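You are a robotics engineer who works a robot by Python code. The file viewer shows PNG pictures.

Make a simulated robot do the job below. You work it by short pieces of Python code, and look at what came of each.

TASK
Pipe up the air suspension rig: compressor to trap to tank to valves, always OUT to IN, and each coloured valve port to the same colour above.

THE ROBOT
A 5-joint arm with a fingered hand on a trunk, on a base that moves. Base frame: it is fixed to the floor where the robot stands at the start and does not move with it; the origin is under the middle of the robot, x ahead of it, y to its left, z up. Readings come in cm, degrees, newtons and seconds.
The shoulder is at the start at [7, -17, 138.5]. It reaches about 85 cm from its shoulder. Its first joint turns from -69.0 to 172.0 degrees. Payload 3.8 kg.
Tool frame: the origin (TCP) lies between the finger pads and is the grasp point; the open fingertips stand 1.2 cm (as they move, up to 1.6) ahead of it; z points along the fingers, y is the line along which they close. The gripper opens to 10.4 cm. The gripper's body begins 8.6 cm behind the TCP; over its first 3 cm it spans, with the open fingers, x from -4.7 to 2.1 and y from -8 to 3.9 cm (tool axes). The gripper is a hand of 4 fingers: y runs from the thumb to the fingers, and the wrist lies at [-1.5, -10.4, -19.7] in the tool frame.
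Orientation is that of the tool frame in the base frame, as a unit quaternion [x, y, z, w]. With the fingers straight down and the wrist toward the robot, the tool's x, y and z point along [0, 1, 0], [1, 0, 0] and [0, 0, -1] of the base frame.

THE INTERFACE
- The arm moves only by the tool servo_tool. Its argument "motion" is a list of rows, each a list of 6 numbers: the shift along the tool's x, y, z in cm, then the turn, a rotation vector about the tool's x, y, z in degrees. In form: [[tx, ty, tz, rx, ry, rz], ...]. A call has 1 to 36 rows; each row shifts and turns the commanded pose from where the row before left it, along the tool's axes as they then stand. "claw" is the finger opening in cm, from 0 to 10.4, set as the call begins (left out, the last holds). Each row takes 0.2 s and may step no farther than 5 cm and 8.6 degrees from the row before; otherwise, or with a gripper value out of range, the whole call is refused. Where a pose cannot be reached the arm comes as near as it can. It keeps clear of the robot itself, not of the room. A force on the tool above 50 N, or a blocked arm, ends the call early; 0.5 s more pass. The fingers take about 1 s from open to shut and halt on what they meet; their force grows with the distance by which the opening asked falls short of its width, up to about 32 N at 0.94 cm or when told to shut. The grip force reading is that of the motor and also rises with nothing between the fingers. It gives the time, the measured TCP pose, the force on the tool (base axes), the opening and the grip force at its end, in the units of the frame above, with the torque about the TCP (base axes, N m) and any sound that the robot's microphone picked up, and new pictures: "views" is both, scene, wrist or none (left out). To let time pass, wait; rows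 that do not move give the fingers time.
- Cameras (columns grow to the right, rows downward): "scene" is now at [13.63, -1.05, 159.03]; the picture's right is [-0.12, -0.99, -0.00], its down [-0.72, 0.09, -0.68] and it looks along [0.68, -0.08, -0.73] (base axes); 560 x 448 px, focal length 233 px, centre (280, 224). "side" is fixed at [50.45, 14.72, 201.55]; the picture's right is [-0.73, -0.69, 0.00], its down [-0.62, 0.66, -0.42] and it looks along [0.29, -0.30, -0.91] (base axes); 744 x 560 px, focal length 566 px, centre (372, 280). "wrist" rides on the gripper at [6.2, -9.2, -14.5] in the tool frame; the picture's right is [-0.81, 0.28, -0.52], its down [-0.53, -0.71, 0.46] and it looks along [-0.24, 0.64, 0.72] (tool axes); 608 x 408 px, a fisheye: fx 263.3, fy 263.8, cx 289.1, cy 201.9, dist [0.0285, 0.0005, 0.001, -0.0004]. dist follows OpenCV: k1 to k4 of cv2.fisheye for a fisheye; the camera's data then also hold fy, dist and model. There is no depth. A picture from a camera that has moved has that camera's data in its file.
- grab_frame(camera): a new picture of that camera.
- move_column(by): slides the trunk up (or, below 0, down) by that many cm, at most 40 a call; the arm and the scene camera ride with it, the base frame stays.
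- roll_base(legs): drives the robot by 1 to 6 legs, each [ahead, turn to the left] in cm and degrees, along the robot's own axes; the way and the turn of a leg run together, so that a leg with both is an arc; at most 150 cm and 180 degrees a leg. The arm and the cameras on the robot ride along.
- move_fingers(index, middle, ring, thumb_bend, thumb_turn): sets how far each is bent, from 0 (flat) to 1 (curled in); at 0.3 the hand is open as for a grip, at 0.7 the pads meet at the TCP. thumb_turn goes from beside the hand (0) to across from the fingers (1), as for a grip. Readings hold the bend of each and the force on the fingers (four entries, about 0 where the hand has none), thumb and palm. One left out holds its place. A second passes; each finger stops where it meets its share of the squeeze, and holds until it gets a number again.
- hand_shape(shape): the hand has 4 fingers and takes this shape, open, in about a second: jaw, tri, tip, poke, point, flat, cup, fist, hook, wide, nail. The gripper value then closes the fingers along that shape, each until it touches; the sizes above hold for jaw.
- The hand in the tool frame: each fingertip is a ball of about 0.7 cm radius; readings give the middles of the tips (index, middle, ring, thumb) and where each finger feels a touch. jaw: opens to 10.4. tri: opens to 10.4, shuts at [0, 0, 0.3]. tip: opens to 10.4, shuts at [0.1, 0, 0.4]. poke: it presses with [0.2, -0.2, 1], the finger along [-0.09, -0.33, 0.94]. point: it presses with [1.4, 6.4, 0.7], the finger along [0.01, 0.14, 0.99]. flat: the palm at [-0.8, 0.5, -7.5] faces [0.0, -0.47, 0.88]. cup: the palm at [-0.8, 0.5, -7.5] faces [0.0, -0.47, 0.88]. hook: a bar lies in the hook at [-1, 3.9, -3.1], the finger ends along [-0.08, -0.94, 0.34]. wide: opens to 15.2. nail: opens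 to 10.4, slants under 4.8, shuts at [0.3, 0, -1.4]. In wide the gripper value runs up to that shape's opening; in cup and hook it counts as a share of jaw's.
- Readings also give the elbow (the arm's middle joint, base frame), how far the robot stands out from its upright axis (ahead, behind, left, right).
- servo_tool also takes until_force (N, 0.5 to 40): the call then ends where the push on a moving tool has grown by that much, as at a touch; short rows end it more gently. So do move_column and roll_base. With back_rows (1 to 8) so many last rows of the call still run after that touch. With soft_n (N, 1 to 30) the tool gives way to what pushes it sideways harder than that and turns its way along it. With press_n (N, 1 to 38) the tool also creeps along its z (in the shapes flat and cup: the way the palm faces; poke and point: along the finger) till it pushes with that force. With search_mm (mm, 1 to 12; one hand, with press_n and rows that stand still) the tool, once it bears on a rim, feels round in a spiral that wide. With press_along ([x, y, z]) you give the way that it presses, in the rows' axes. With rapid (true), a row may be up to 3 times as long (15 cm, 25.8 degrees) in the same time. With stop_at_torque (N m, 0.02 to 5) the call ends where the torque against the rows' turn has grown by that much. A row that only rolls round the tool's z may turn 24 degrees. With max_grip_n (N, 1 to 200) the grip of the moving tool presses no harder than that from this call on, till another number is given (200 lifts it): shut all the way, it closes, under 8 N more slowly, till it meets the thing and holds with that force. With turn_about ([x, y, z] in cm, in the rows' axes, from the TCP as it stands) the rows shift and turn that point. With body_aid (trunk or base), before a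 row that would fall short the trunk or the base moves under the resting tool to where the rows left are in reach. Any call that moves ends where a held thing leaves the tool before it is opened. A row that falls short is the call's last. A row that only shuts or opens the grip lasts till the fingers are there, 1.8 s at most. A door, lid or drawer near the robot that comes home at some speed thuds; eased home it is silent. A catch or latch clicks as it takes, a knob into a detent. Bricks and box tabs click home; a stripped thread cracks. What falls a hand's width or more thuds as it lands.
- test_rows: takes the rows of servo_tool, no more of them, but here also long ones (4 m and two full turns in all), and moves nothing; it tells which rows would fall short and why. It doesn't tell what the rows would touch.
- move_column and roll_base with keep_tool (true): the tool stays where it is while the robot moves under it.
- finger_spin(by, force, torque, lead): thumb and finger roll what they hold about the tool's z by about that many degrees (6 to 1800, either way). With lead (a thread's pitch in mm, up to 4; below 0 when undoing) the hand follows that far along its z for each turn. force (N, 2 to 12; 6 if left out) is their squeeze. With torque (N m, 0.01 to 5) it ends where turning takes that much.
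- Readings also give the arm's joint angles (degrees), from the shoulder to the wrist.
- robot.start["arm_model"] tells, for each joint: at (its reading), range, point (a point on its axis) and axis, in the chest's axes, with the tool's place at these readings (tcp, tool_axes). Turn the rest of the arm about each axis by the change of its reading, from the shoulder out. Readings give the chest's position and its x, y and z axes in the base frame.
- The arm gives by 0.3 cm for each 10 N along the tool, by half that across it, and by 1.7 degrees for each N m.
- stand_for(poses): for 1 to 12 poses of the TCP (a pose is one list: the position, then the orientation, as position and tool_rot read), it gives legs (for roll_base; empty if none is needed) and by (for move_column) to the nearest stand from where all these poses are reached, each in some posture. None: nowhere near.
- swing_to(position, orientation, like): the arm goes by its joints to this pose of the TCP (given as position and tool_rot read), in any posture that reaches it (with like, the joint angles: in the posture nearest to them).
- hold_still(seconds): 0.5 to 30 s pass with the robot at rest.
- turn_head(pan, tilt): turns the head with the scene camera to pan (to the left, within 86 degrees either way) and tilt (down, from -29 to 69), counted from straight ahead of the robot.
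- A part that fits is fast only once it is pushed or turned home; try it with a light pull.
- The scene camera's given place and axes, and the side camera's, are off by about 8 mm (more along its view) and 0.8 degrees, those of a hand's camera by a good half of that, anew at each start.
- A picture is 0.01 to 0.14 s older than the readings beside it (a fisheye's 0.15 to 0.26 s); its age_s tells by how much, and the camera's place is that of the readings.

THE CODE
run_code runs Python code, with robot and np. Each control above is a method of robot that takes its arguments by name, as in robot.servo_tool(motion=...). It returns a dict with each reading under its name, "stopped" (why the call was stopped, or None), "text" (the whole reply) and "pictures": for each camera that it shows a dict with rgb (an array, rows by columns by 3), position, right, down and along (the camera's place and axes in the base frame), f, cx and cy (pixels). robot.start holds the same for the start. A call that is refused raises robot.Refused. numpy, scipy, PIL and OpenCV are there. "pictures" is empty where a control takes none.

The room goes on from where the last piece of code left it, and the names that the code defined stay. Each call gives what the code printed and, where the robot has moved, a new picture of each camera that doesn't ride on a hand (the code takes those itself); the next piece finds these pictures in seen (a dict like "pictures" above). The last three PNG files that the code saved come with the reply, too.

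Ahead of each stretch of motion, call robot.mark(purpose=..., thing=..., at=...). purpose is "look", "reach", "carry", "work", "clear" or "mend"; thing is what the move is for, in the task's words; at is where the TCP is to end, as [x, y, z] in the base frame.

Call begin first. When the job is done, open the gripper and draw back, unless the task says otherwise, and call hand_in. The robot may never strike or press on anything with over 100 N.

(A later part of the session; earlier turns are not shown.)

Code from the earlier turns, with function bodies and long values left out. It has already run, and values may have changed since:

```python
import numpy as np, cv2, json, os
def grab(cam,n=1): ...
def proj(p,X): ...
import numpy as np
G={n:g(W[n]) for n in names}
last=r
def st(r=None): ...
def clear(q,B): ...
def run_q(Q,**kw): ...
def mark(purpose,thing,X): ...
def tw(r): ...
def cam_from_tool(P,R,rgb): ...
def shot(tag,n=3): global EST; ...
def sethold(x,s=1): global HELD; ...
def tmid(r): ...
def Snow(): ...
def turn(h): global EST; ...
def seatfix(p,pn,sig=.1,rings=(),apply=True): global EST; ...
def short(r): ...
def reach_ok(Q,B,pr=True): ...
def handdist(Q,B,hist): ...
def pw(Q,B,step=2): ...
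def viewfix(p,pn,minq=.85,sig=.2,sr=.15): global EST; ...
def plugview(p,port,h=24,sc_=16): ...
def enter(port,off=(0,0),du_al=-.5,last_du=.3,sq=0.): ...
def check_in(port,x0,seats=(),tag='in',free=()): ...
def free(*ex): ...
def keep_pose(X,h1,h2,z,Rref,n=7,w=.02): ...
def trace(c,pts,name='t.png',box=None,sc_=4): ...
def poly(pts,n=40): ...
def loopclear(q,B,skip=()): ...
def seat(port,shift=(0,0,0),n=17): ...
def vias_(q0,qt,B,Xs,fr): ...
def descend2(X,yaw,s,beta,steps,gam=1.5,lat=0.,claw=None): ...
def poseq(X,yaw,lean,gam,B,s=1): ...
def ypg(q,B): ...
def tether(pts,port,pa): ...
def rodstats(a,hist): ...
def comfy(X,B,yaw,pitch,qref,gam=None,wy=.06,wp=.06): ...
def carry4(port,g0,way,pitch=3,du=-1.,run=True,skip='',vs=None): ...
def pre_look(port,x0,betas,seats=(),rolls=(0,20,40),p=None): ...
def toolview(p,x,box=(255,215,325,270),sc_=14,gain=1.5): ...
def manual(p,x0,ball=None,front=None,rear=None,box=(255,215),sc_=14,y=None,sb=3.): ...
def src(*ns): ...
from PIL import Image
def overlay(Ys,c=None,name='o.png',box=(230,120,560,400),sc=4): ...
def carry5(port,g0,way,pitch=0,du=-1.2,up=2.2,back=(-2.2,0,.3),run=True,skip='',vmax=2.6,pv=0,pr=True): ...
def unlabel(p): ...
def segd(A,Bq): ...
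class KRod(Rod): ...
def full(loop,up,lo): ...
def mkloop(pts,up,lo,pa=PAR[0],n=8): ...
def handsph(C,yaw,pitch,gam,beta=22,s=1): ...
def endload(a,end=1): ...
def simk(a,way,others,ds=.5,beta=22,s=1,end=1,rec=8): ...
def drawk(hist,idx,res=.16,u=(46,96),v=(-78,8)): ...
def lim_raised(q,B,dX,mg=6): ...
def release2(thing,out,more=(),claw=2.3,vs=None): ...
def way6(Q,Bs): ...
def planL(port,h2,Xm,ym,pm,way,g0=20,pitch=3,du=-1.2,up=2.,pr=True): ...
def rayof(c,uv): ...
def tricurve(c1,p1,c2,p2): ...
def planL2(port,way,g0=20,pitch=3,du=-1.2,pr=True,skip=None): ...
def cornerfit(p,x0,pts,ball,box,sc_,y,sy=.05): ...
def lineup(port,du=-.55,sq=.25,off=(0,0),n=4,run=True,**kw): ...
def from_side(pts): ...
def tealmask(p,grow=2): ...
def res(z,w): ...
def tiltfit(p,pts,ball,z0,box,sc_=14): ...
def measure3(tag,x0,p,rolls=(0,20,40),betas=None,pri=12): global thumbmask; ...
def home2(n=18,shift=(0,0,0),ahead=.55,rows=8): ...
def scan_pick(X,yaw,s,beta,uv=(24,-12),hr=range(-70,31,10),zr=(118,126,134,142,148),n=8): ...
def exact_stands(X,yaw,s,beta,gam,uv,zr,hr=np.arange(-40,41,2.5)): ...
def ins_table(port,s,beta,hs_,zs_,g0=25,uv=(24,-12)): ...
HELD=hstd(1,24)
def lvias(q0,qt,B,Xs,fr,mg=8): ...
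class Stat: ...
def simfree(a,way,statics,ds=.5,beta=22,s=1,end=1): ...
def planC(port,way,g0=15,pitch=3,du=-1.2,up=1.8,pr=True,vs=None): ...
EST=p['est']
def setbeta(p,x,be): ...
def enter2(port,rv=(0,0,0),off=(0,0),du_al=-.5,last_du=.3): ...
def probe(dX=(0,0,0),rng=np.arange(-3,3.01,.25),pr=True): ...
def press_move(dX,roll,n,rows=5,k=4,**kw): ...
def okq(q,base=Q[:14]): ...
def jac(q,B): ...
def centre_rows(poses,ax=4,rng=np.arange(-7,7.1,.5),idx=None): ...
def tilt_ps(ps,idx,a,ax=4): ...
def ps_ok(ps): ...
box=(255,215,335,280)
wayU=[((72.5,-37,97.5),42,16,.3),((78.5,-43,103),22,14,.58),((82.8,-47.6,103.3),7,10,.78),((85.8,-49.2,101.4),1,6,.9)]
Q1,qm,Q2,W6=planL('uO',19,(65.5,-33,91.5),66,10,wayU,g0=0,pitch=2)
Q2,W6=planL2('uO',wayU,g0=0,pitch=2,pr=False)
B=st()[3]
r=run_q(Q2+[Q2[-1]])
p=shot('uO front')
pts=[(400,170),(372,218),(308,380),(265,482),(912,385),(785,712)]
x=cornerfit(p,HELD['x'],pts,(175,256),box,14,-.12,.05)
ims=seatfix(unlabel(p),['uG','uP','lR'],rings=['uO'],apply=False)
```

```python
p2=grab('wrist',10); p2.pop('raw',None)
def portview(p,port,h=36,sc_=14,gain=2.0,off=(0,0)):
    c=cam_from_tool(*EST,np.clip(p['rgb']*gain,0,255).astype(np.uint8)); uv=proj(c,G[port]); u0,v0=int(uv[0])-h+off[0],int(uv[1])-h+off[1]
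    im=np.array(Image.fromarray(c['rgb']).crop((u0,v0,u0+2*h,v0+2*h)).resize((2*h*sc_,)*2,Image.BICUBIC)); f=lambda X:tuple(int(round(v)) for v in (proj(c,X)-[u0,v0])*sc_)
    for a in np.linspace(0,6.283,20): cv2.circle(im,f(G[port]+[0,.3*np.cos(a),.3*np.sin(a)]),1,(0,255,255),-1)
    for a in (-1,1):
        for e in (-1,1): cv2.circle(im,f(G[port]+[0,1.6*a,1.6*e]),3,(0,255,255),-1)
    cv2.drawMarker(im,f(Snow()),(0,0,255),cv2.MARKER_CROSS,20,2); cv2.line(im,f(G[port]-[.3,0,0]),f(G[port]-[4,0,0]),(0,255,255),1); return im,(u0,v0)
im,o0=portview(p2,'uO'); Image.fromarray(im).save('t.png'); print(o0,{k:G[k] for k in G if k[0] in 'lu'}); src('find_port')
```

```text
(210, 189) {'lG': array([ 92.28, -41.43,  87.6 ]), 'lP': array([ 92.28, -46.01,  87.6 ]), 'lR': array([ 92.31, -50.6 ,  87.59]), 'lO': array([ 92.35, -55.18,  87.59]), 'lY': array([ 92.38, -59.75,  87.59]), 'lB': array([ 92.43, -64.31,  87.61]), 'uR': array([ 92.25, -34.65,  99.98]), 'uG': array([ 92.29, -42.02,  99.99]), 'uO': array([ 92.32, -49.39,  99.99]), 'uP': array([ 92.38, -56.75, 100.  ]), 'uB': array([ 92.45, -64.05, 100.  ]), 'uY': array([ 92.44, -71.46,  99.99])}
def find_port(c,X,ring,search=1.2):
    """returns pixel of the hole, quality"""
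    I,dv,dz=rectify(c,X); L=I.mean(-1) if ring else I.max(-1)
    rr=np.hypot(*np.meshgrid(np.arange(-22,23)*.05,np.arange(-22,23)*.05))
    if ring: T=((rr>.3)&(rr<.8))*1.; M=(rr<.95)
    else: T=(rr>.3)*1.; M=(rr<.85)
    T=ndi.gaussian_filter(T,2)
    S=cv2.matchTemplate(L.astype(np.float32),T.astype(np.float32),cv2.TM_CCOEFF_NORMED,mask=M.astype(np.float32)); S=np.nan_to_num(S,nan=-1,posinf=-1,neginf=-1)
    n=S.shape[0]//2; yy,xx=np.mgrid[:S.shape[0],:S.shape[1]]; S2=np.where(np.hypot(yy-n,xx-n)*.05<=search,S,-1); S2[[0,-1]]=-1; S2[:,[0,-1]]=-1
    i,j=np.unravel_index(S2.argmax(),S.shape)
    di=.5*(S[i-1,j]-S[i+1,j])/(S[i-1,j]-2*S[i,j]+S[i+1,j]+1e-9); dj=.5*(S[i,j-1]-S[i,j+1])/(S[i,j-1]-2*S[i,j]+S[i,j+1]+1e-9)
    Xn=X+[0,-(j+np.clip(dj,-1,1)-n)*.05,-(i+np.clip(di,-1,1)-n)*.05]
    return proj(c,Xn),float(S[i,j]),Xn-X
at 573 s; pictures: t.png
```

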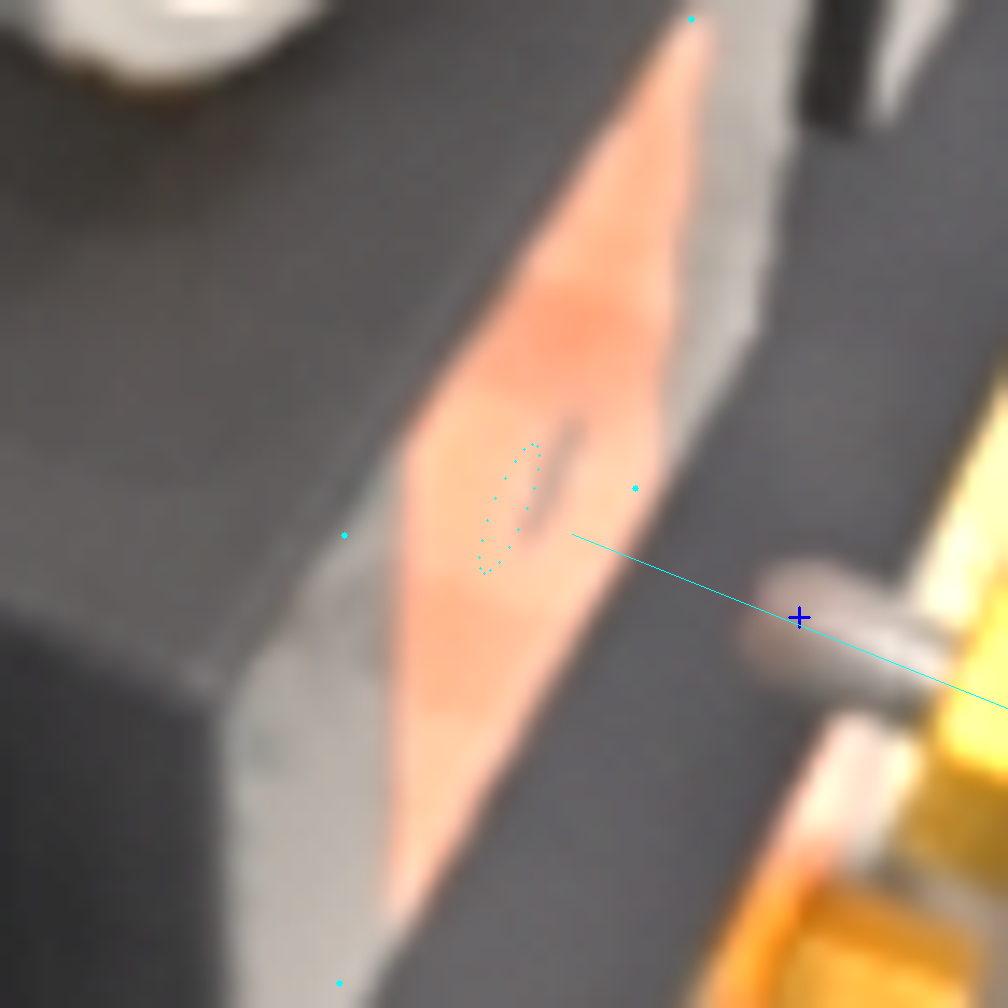

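```python
EST=(EST[0]+[.13,.19,-.05],EST[1])
x=cornerfit(p,HELD['x'],pts,(175,256),box,14,-.15,.03); sethold(x,1)
im,o0=portview(p2,'uO'); Image.fromarray(im).save('t.png'); print(Snow()-G['uO'],EST[1]@HELD['d'], st()[0]-EST[0])
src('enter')
lineup('uO',sq=.8,run=False)
```

```text
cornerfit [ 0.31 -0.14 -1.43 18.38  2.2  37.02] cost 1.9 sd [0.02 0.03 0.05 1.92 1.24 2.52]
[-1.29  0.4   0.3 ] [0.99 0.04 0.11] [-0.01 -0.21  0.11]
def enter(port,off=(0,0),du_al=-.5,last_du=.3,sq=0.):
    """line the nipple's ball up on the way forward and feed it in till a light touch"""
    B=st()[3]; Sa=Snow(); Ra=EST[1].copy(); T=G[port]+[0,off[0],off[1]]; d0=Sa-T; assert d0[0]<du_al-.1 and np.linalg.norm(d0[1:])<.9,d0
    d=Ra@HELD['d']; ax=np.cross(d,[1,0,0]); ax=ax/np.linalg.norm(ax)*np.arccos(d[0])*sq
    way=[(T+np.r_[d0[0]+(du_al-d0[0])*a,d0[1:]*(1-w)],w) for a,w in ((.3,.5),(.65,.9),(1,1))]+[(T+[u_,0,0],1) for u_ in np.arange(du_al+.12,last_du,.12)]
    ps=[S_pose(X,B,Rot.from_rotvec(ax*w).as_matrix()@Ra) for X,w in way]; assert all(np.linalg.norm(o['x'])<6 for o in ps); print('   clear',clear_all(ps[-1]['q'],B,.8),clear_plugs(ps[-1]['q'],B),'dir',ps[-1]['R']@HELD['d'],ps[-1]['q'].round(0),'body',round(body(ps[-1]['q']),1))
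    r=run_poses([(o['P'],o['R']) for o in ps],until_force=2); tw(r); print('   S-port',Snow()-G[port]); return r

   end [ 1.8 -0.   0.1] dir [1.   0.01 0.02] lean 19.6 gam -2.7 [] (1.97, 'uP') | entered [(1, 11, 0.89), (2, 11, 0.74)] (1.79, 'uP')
at 573 s; pictures: t.png
```

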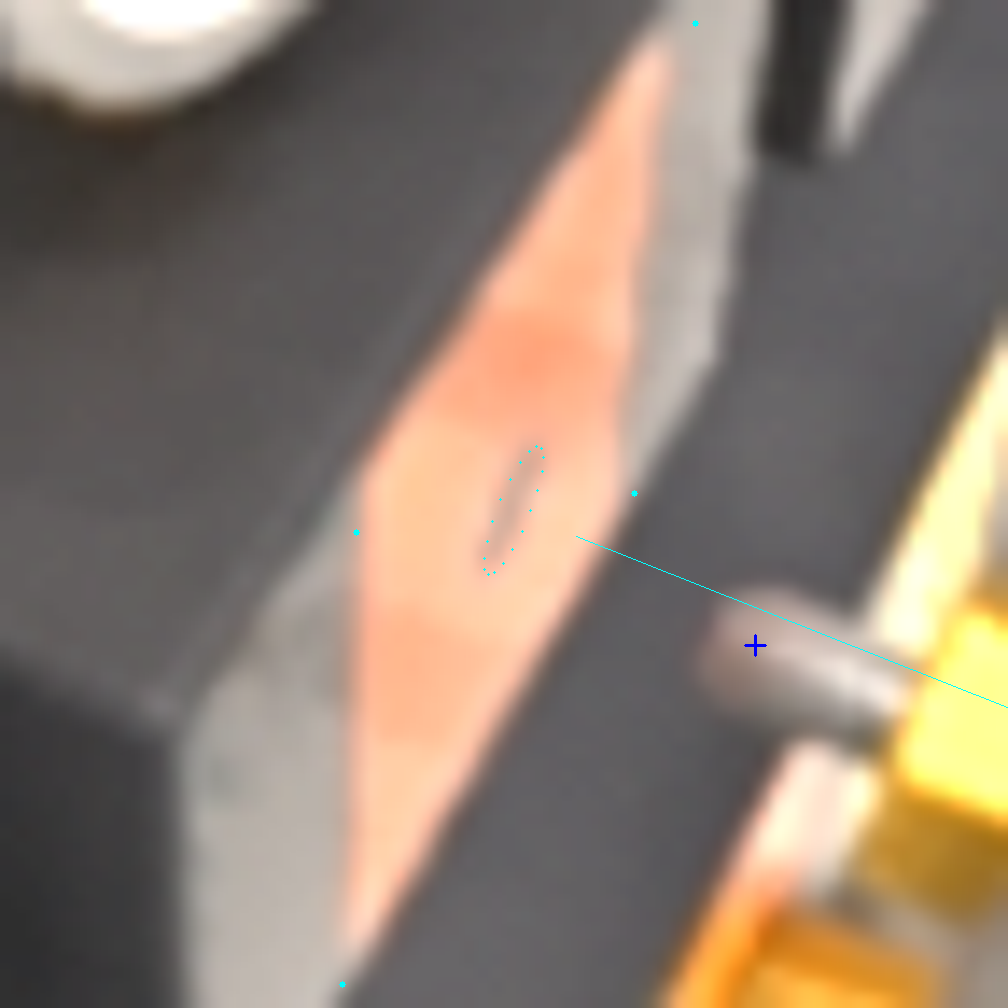

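```python
x=setbeta(p,x,19.5); sethold(x,1); print(x,Snow()-G['uO'])
mark('work','orange hose plug into the upper orange port',G['uO']+[-1,0,-1.2])
r=enter('uO',sq=.7)
p=shot('uO in'); im,o0=portview(p,'uO',off=(14,6)); Image.fromarray(im).save('t.png')
```

```text
[ 0.31 -0.14 -1.43 19.5   2.89 37.02] [-1.28  0.38  0.26]
   clear [(2, 11, 0.7)] (1.82, 'uP', [0.5, 4.6, -3.6]) dir [1.   0.01 0.03] [ 21.  44.  86. -95. 100.] body 53.3
t=575.0 stop=stopped in row 9: the force on the tool changed by as much as was asked; the commanded pose now lies on the row's line, as far along as the tool got P=[ 90.46 -50.17  98.48] q=[ 20.2  44.6  86.7 -95.2 100.3] B=[ 24.03 -12.    18.73 130.8 ] F=[-0.8 -3.7 -1.1] w=0.88 gf=17.6 {'touch': [[0.91, 0.56, -1.21], None, None, [0.26, -0.7, -1.38]], "joints allow a turn about the tool's z of": [10.0, 0.0], 'stopped in row 9': "the force on the tool changed by as much as was asked; the commanded pose now lies on the row's line, as far along as the tool got"}
   err [-0.37 -0.57 -0.02] [-0.54 -0.11  0.01]
   touch w [array([ 90.9 , -50.62,  99.96]), None, None, array([ 90.16, -49.41,  99.82])] balls [array([ 90.61, -51.03, 100.19]), array([ 89.92, -48.85,  99.86])] ff [15.3, 0.1, 0.0, 0.0, 11.7, 0.1]
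   S-port [-0.15 -0.55 -0.02]
at 575 s; pictures: scene, side, t.png
```

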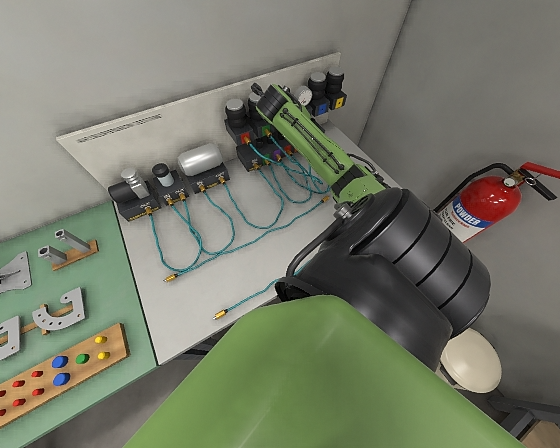

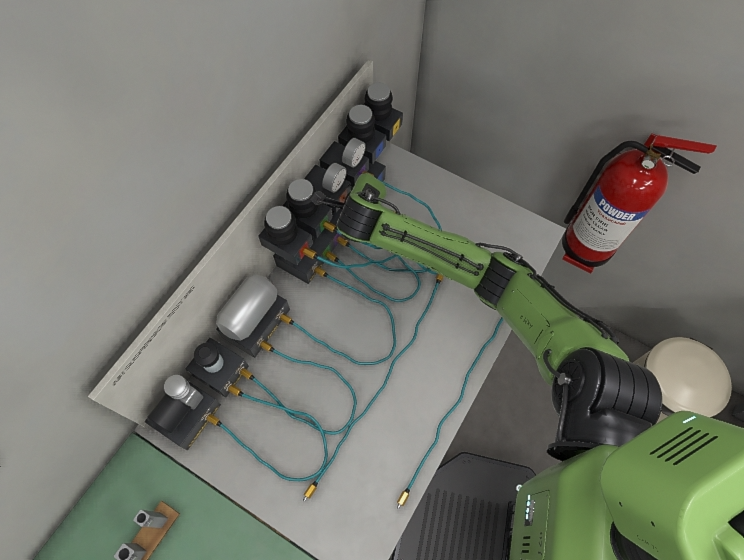

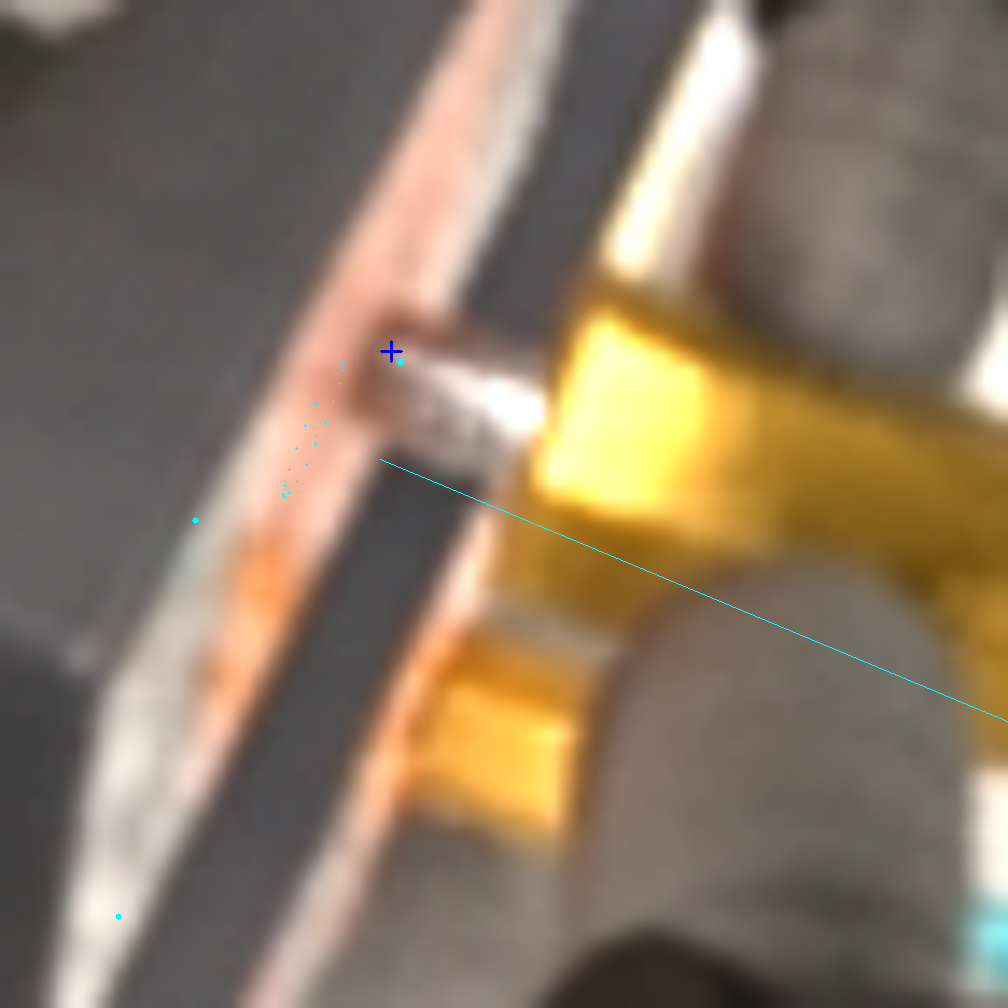

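```python
dX=np.array([0,-.28,-.04]); ro=probe(dX+[.3,0,0]); print(ro)
u0=st()[0][0]
r=press_move(dX,ro if abs(ro)>.3 else 0,5,rows=5,k=2); print('sank',st()[0][0]-u0,r.get('heard'))
p=shot('uO in2'); im,o0=portview(p,'uO',off=(14,6)); Image.fromarray(im).save('t.png'); Image.fromarray(toolview(p,HELD['x'],box,14,gain=1.5)).save('f.png')
```

```text
[ 0.3  -0.28 -0.04] ok from -2.5 to 0.75 ..xxxxxxxxxxxxxx.........
-0.875
t=576.2 stop=None P=[ 90.69 -50.05  98.51] q=[ 20.5  44.6  86.1 -94.7 100. ] B=[ 23.85 -11.95  18.77 130.8 ] F=[-3.3  3.3 -0.2] w=0.85 gf=32.7 {'mean force': [-2.81, 2.24, -0.33], 'touch': [[0.11, 0.39, -1.25], None, None, [0.29, -0.82, -1.4]], 'out of reach, approached as far as the arm can': "row 5 (row 5: the arm can't take that pose from this posture; short by 0.0 cm and 0.0 degrees)", "joints allow a turn about the tool's z of": [0.0, 0.0]}
   err [0.21 0.39 0.09] [ 0.75 -0.    0.11]
   touch w [array([ 90.36, -50.39,  99.74]), None, None, array([ 90.41, -49.17,  99.87])] balls [array([ 90.55, -51.  , 100.12]), array([ 90.15, -48.73,  99.89])] ff [23.4, 0.1, 0.1, 0.1, 28.3, 0.0]
   torque [-0.03 -0.04  0.04]
sank 0.22850148206610754 None
at 576 s; pictures: scene, side, t.png, f.png
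```

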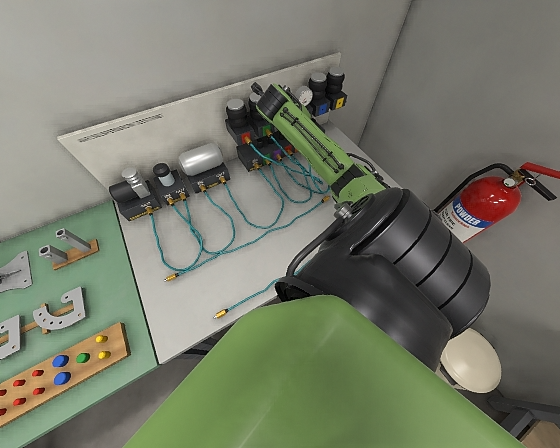

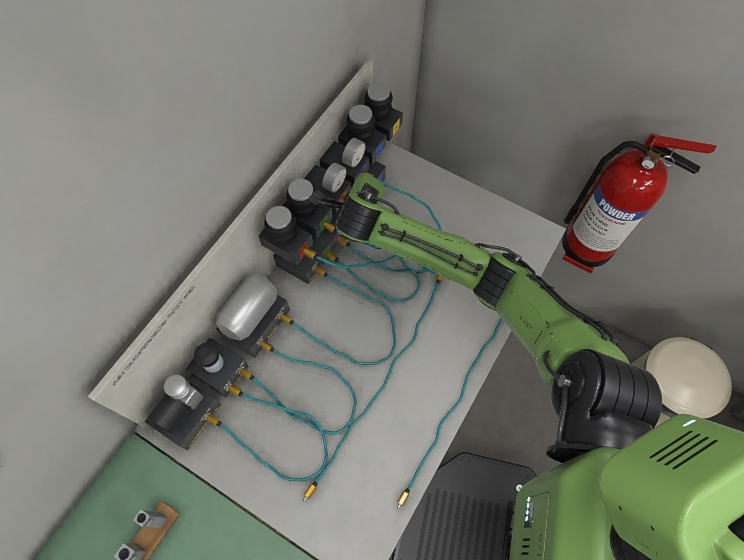

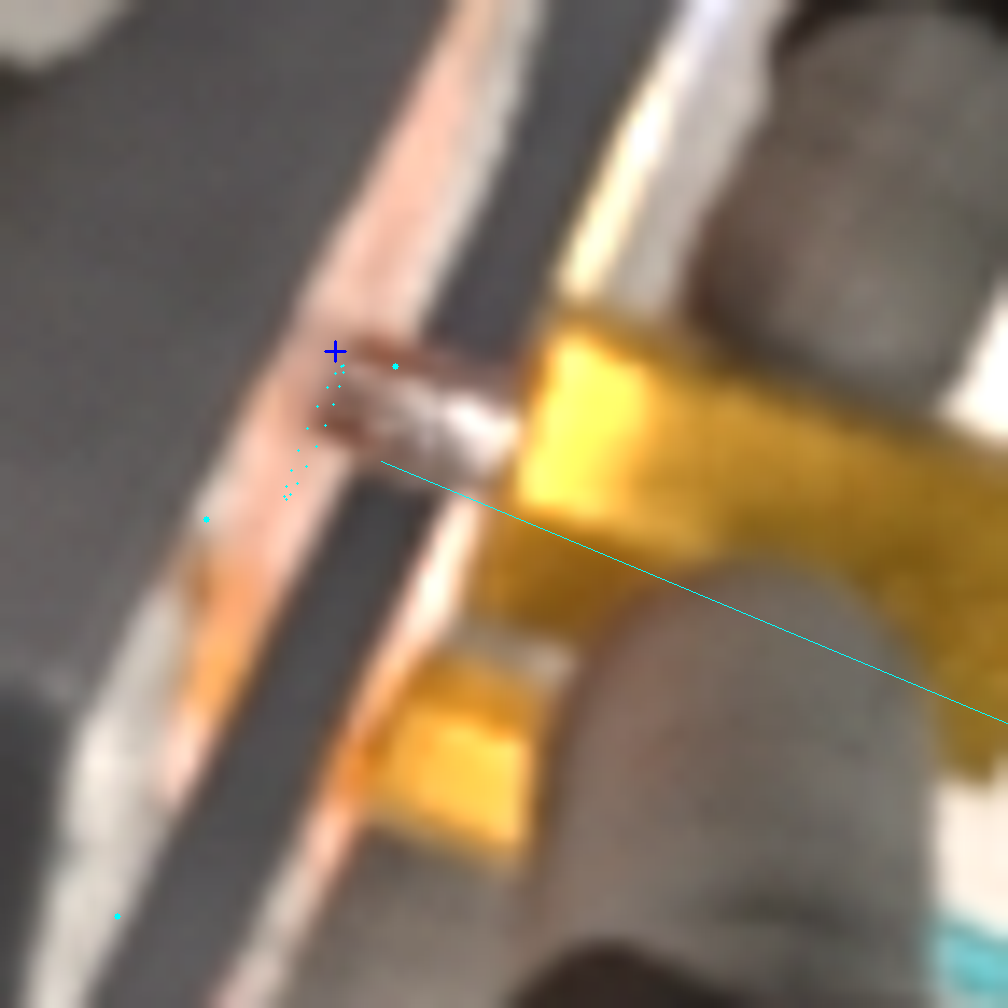

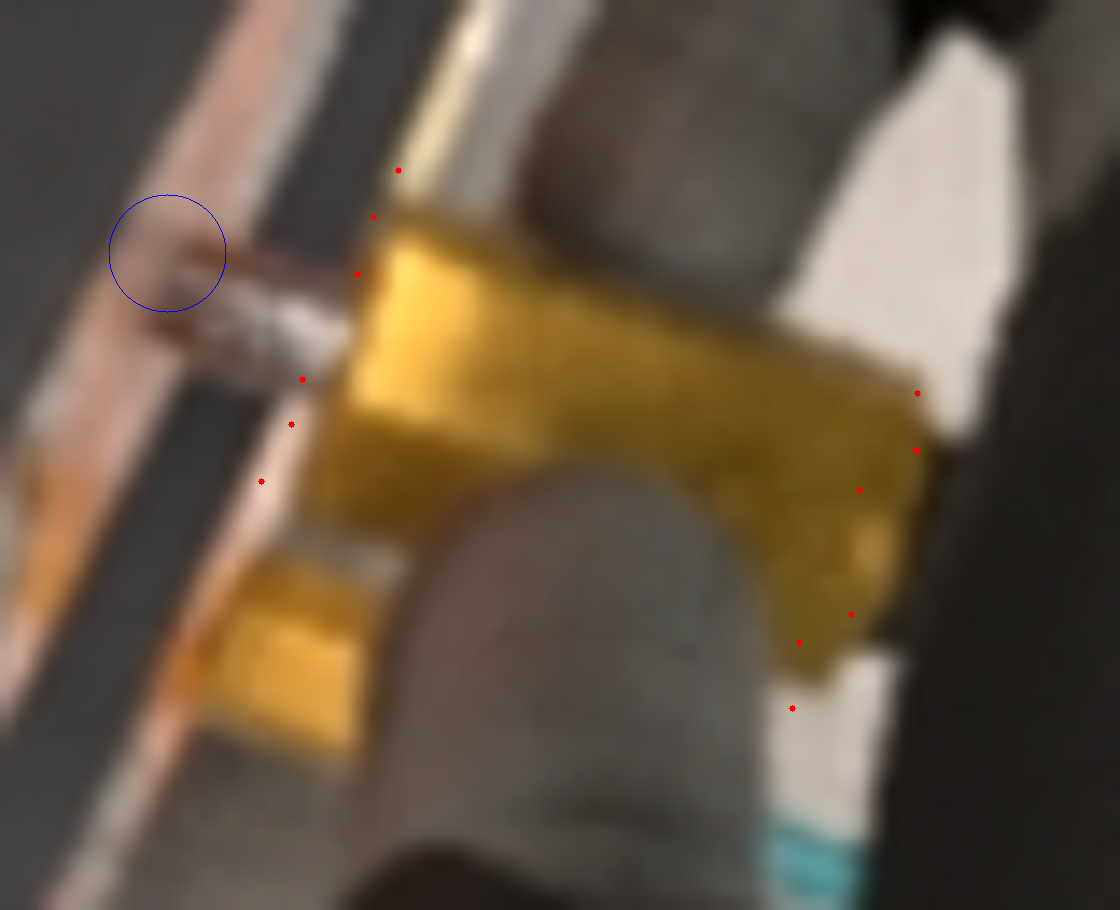

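```python
pts=[(412,198),(392,240),(348,408),(298,520),(918,378),(820,694)]
x=cornerfit(p,HELD['x'],pts,(192,295),box,14,tmid(last)[1],.04); sethold(x,1); print(tmid(last))
Image.fromarray(toolview(p,x,box,14,gain=1.5)).save('f.png'); print(Snow()-G['uO'],EST[1]@HELD['d'],EST[0]+EST[1]@HELD['C']-G['uO'])
ims=seatfix(unlabel(p),['uG','uP'],apply=False)
```

```text
cornerfit [ 0.23 -0.17 -1.49 14.98 -4.29 42.42] cost 6.3 sd [0.03 0.04 0.06 1.61 1.05 2.28]
[ 0.2  -0.21 -1.32]
[-0.06 -0.14  0.16] [0.99 0.14 0.1 ] [-1.97 -0.41 -0.03]
   seat uG [-0.13 -0.16  0.01] roll -14 cost 2.65
   seat uP [ 0.01 -0.11  0.14] roll 13 cost 6.62
at 576 s; pictures: f.png
```

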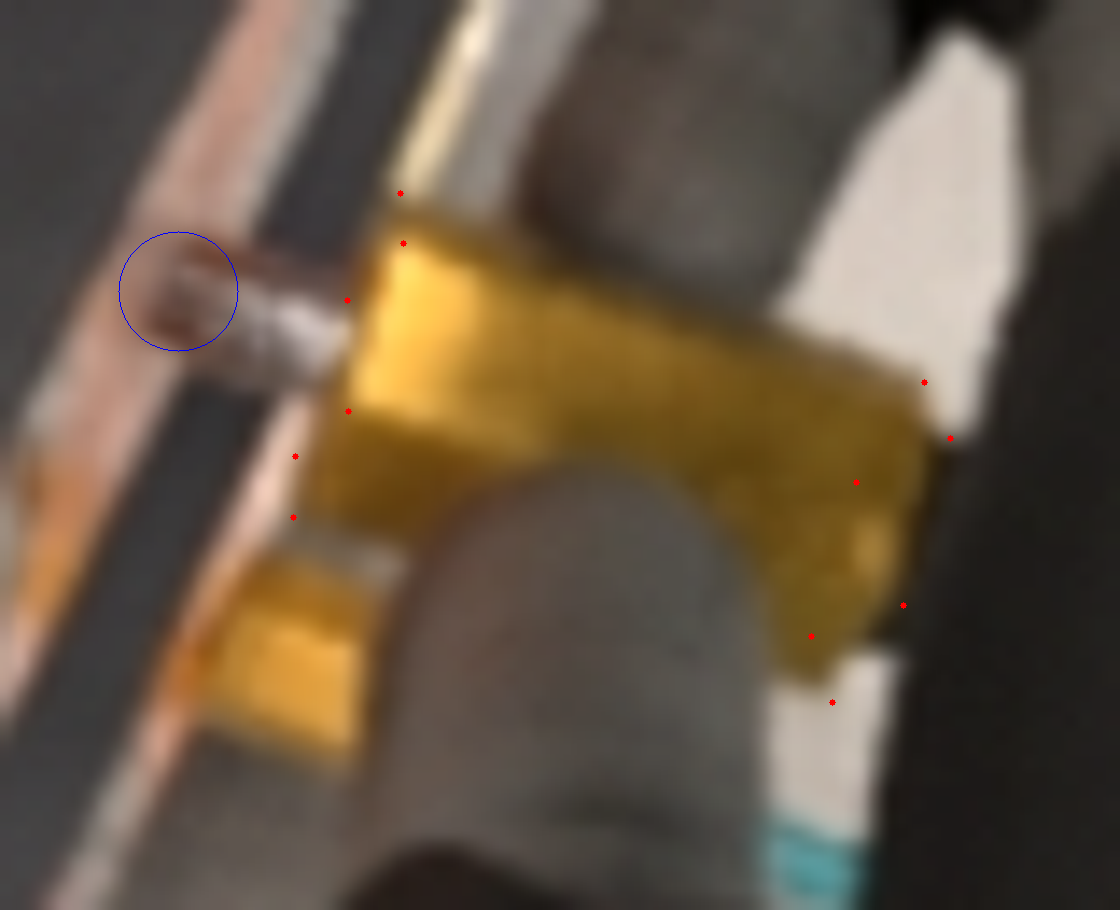

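```python
dX=np.array([0,.18,.13]); ro=probe(dX+[.5,0,0]); print(ro)
u0=st()[0][0]
r=press_move(dX,ro,8,rows=6,k=2); print('sank',st()[0][0]-u0,r.get('heard'))
p=shot('uO in3'); Image.fromarray(toolview(p,HELD['x'],box,14,gain=1.5)).save('f.png')
```

```text
[0.5  0.18 0.13] ok from 0.25 to 3.0 .............xxxxxxxxxxxx
1.625
t=576.8 stop=None P=[ 90.65 -49.92  98.54] q=[ 21.1  44.3  85.6 -95.   99.9] B=[ 23.8  -11.99  18.75 130.8 ] F=[-5.6  2.3 -1.2] w=0.85 gf=32.2 {'touch': [[0.1, 0.48, -1.16], None, None, [0.24, -0.79, -1.41]], 'out of reach, approached as far as the arm can': "row 1 (row 1: the arm can't take that pose from this posture; short by 0.0 cm and 0.0 degrees)", "joints allow a turn about the tool's z of": [10.0, 0.0]}
   err [-0.04 -0.06 -0.08] [-1.09  0.12 -0.31]
   touch w [array([ 90.36, -50.37,  99.68]), None, None, array([ 90.33, -49.08,  99.9 ])] balls [array([ 90.51, -50.89, 100.14]), array([ 90.12, -48.61,  99.93])] ff [24.8, 0.1, 0.0, 0.0, 28.2, 0.0]
   torque [-0.01 -0.06  0.04]
sank -0.03418283440741732 None
at 577 s; pictures: scene, side, f.png
```

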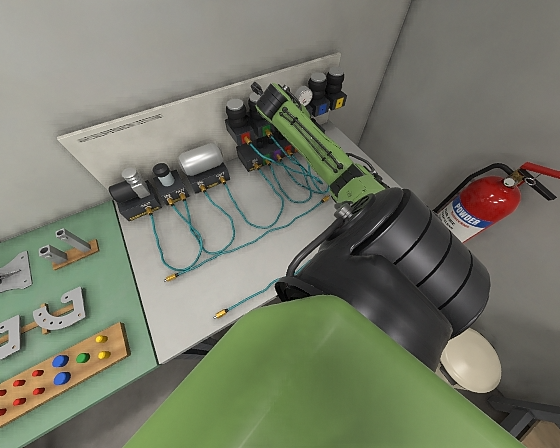

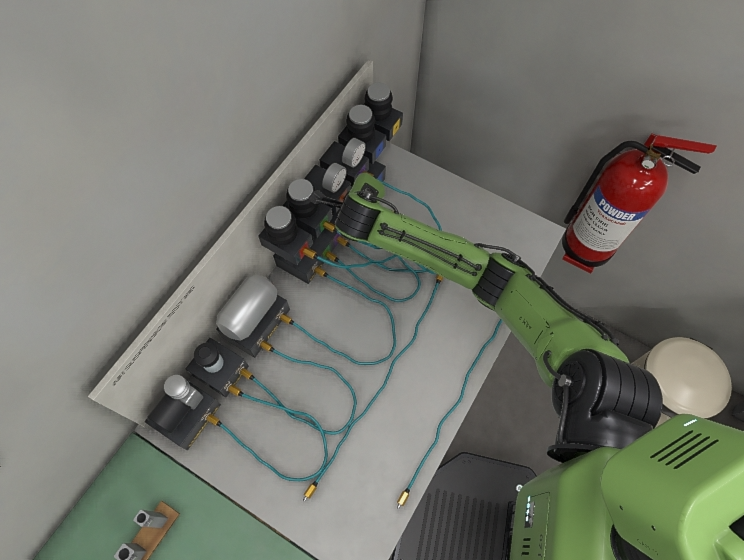

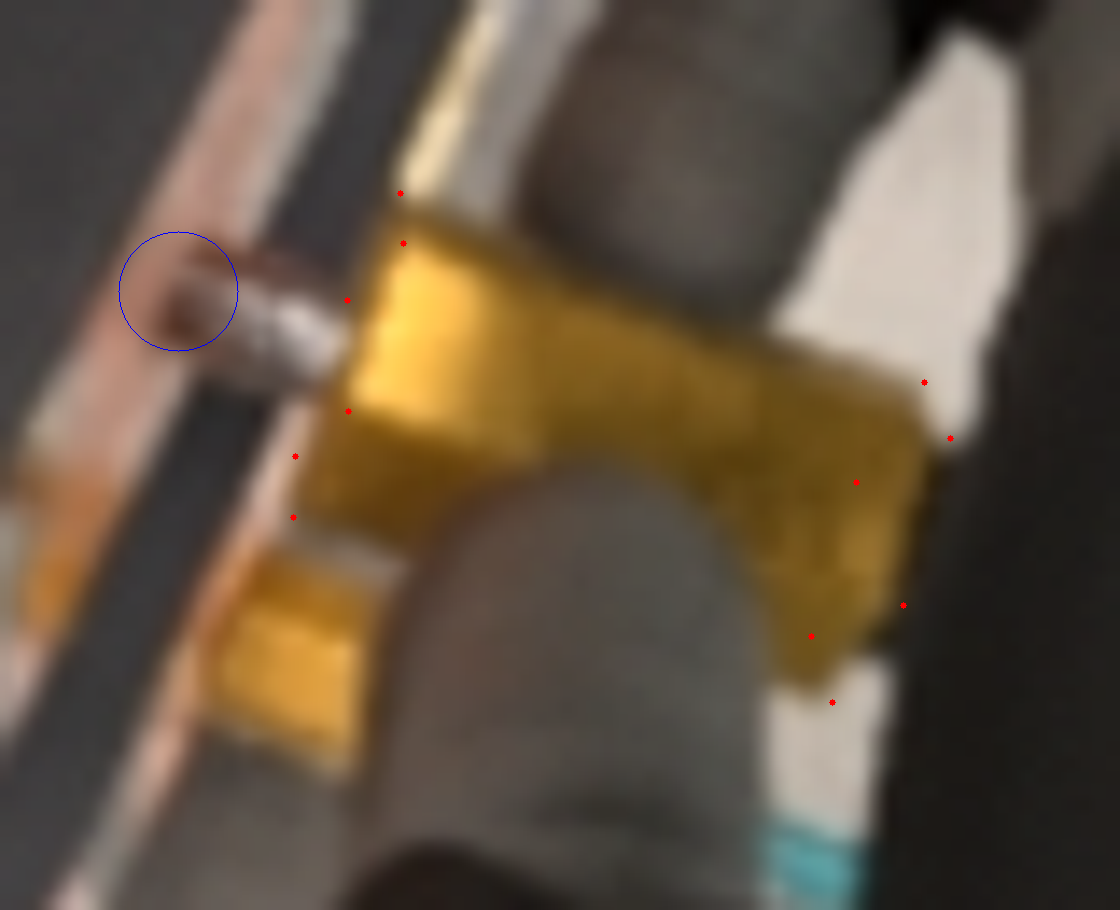

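```python
for dX in ([0,0,0],[0,.14,.1],[.5,.14,.1],[1,.14,.1]): print(probe(dX,rng=np.arange(-4,4.01,.25)))
print(last['text'])
```

```text
[0, 0, 0] ok from -3.5 to 2.5 ..xxxxxxxxxxxxxxxxxxxxxxxxx......
-0.5
[0, 0.14, 0.1] ok from -3.5 to 2.5 ..xxxxxxxxxxxxxxxxxxxxxxxxx......
-0.5
[0.5, 0.14, 0.1] ok from -1.0 to 1.0 ............xxxxxxxxx............
0.0
[1, 0.14, 0.1] ok from -0.5 to 1.75 ..............xxxxxxxxxx.........
0.625
time_s: 576.8
position: [98.95, -30.32, 98.54]
tool_rot: [0.974, 0.132, 0.183, -0.001]
force: [-5.9, 1.1, -1.2]
wrist_torque: [0.0, -0.06, 0.04]
grip_width: 0.85
grasp_force: 32.2
shape: nail
bend: [0.75, 1.0, 1.0, 0.5, 1.0]
finger forces: [24.8, 0.1, 0.0, 0.0, 28.2, 0.0]
fingertips: [[0.37, 1.03, -1.52], [-0.93, -0.17, -5.99], [-2.59, -0.31, -6.64], [0.09, -1.27, -1.52]]
touch: [[0.1, 0.48, -1.16], -, -, [0.24, -0.79, -1.41]]
joint angles: [21.1, 44.3, 0.0, 85.6, 0.0, -95.0, 99.9]
elbow: [62.48, -32.76, 108.68]
out of reach, approached as far as the arm can: row 1 (row 1: the arm can't take that pose from this posture; short by 0.0 cm and 0.0 degrees)
joints allow a turn about the tool's z of: [10.0, 0.0]
trunk travel left (down, up): [-76.0, 18.0]
robot x, y, heading: [26.01, -6.96, 30.2]
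stands out: [55.9, 27.2, 30.9, 62.4]
chest position: [25.75, -6.87, 130.8]
chest axes: [[0.8612, 0.5083, 0.0008], [-0.5083, 0.8612, -0.0003], [-0.0008, -0.0002, 1.0]]
head pan, tilt: [-48.1, 59.9]
at 577 s; pictures: scene, side
```

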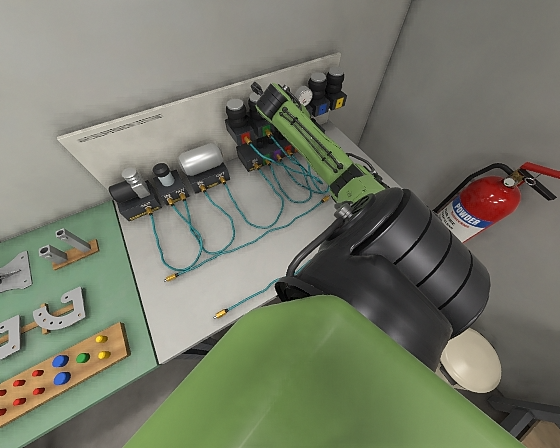

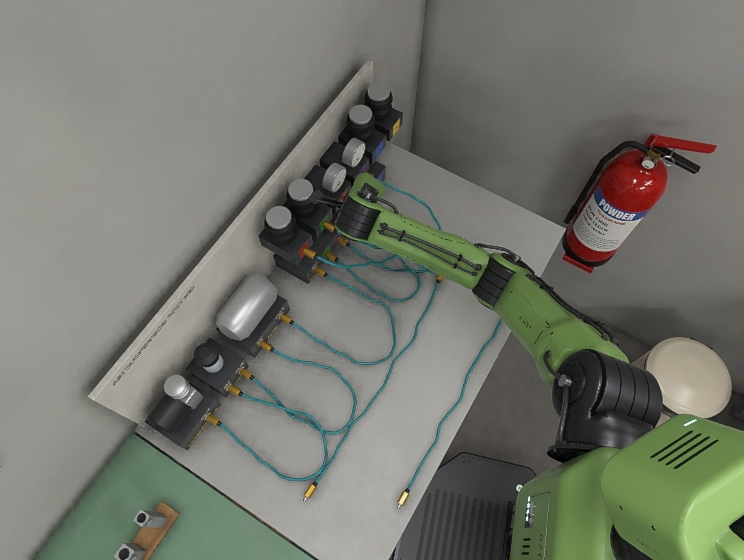

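```python
dX=np.array([0,.16,.13]); u0=st()[0][0]
r=press_move(dX,0,8,rows=6,k=2); print('sank',st()[0][0]-u0,r.get('heard'))
p=shot('uO in4'); Image.fromarray(toolview(p,HELD['x'],box,14,gain=1.5)).save('f.png')
```

```text
t=578.1 stop=None P=[ 90.8  -49.87  98.57] q=[ 21.6  44.1  85.4 -95.3  99.8] B=[ 23.78 -12.15  18.75 130.73] F=[-6.9 -0.5 -2.6] w=0.84 gf=32.5 {'mean force': [-6.82, -1.77, -2.4], 'touch': [[0.09, 0.52, -1.16], None, None, [0.38, -0.81, -1.44]], "joints allow a turn about the tool's z of": [0.0, 0.0]}
   err [ 0.16 -0.08 -0.09] [ 0.34  0.2  -0.19]
   touch w [array([ 90.5 , -50.36,  99.71]), None, None, array([ 90.6 , -49.01, 100.02])] balls [array([ 90.66, -50.84, 100.16]), array([ 90.36, -48.66, 100.1 ])] ff [25.6, 0.1, 0.1, 0.0, 28.2, 0.0]
   torque [ 0.03 -0.06 -0.01]
sank 0.1436163047411867 None
at 578 s; pictures: scene, side, f.png
```

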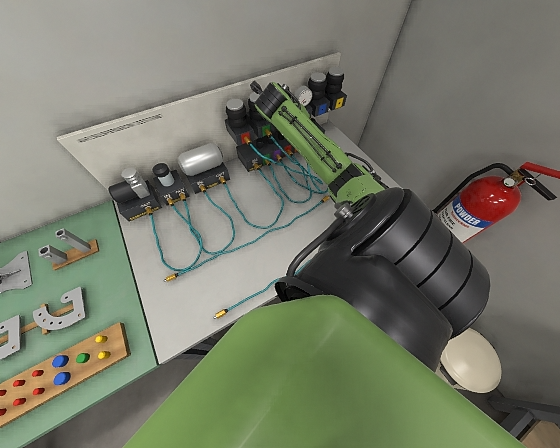

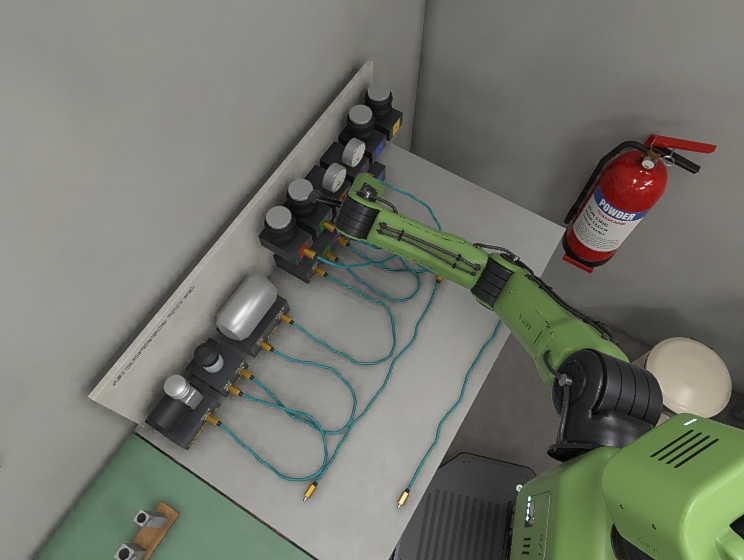

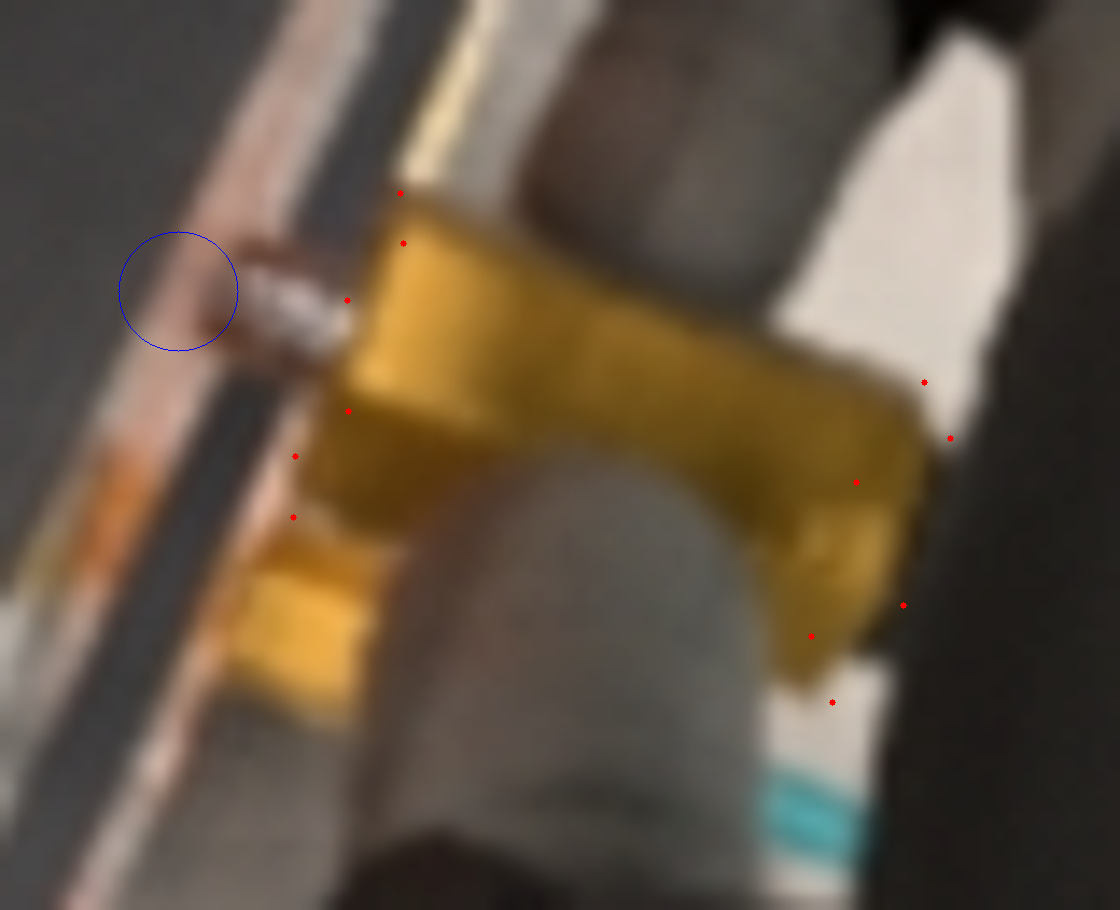

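```python
pts=[(412,178),(388,222),(346,385),(296,498),(918,385),(806,700)]
x=cornerfit(p,HELD['x'],pts,None,box,14,tmid(last)[1],.04); sethold(x,1); print(tmid(last))
Image.fromarray(toolview(p,x,box,14,gain=1.5)).save('f.png'); print(Snow()-G['uO'],EST[1]@HELD['d'],EST[0]+EST[1]@HELD['C']-G['uO'], np.degrees(np.arcsin(EST[1][0,2])))
print(probe([.3,0,0]),probe([.9,0,0]))
```

```text
cornerfit [ 0.25 -0.13 -1.45 14.82 -1.8  42.13] cost 4.1 sd [0.03 0.04 0.06 1.71 1.11 2.43]
[ 0.23 -0.15 -1.3 ]
[ 0.11 -0.12  0.16] [0.99 0.09 0.1 ] [-1.81 -0.29 -0.04] 20.848324399857063
[0.3, 0, 0] ok from -1.75 to 2.75 .....xxxxxxxxxxxxxxxxxxx.
[0.9, 0, 0] ok from -0.25 to 2.0 ...........xxxxxxxxxx....
0.5 0.875
at 578 s; pictures: scene, side, f.png
```

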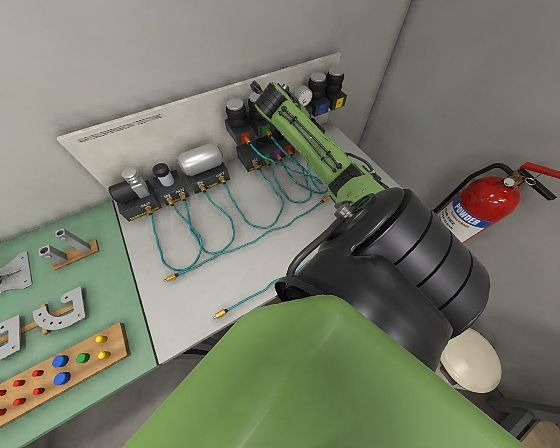

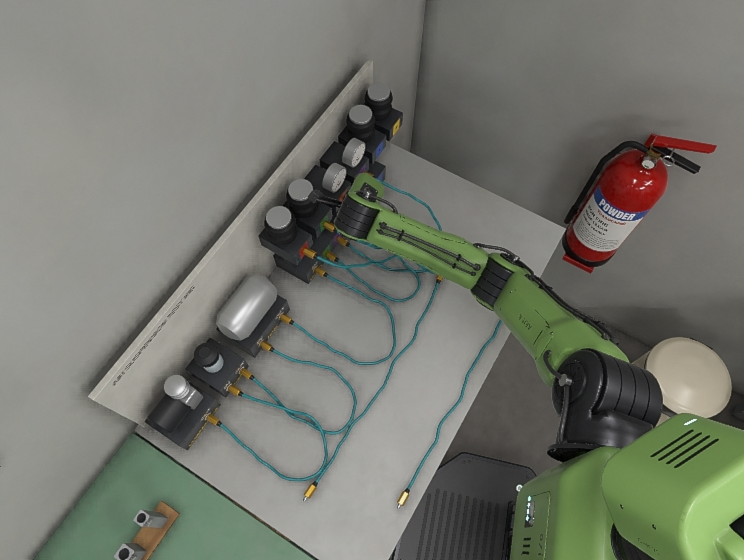

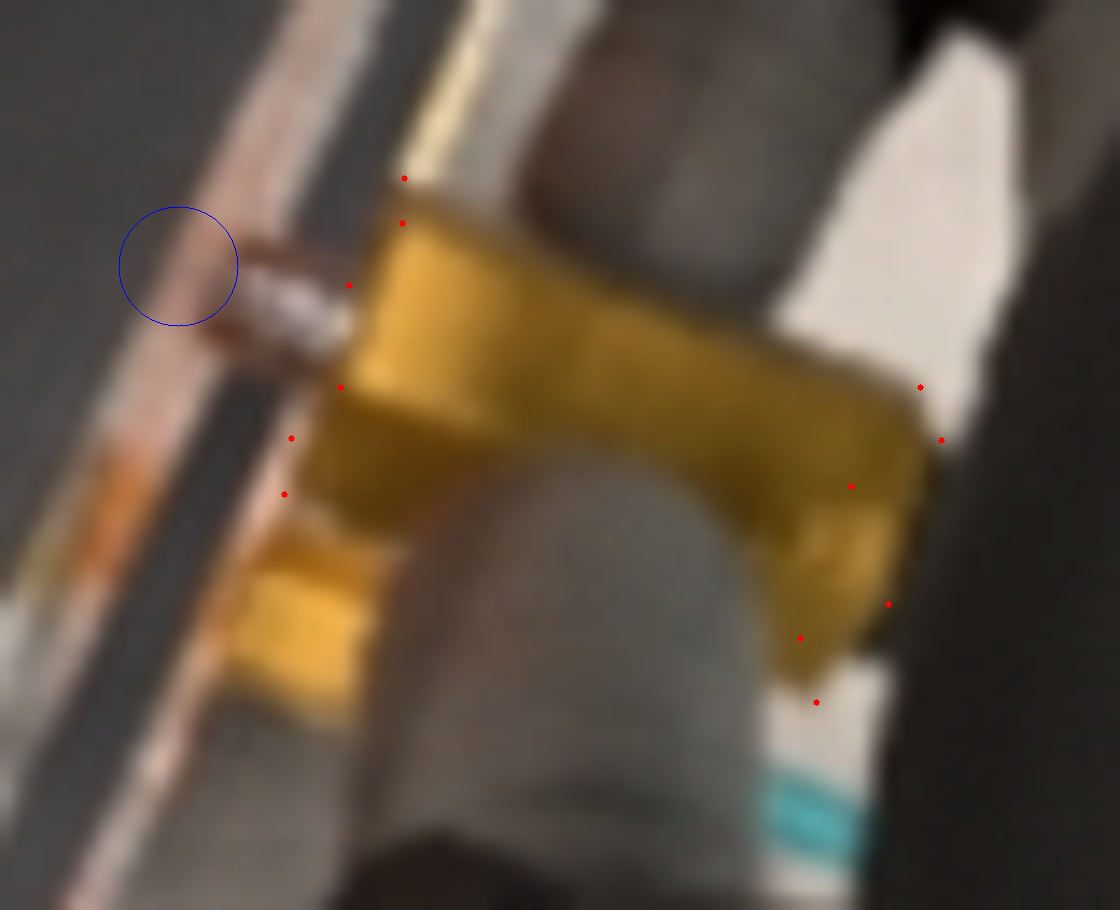

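```python
dX=np.array([0,.03,.1]); u0=st()[0][0]
r=press_move(dX,.3,5,rows=5,k=2,max_grip_n=14); print('sank',st()[0][0]-u0,r.get('heard'))
p=shot('uO in5'); Image.fromarray(toolview(p,HELD['x'],box,14,gain=1.5)).save('f.png')
```

```text
t=579.5 stop=None P=[ 90.82 -49.57  98.76] q=[ 21.6  44.1  85.7 -95.5  99.8] B=[ 23.81 -12.14  18.77 130.73] F=[-3.8 -1.2 -0.3] w=0.88 gf=14.0 {'mean force': [-4.71, -1.71, -1.01], 'touch': [[0.33, 0.49, -1.25], None, None, [0.25, -0.76, -1.43]], "joints allow a turn about the tool's z of": [10.0, 0.0]}
   err [0.03 0.26 0.15] [-0.33 -0.2  -0.01]
   touch w [array([ 90.7 , -50.01, 100.06]), None, None, array([ 90.5 , -48.76, 100.15])] balls [array([ 90.67, -50.54, 100.35]), array([ 90.52, -48.26, 100.18])] ff [11.5, 0.0, 0.0, 0.1, 10.7, 0.0]
   torque [ 0.03 -0.06 -0.03]
sank 0.022216647577991466 None
at 580 s; pictures: scene, side, f.png
```

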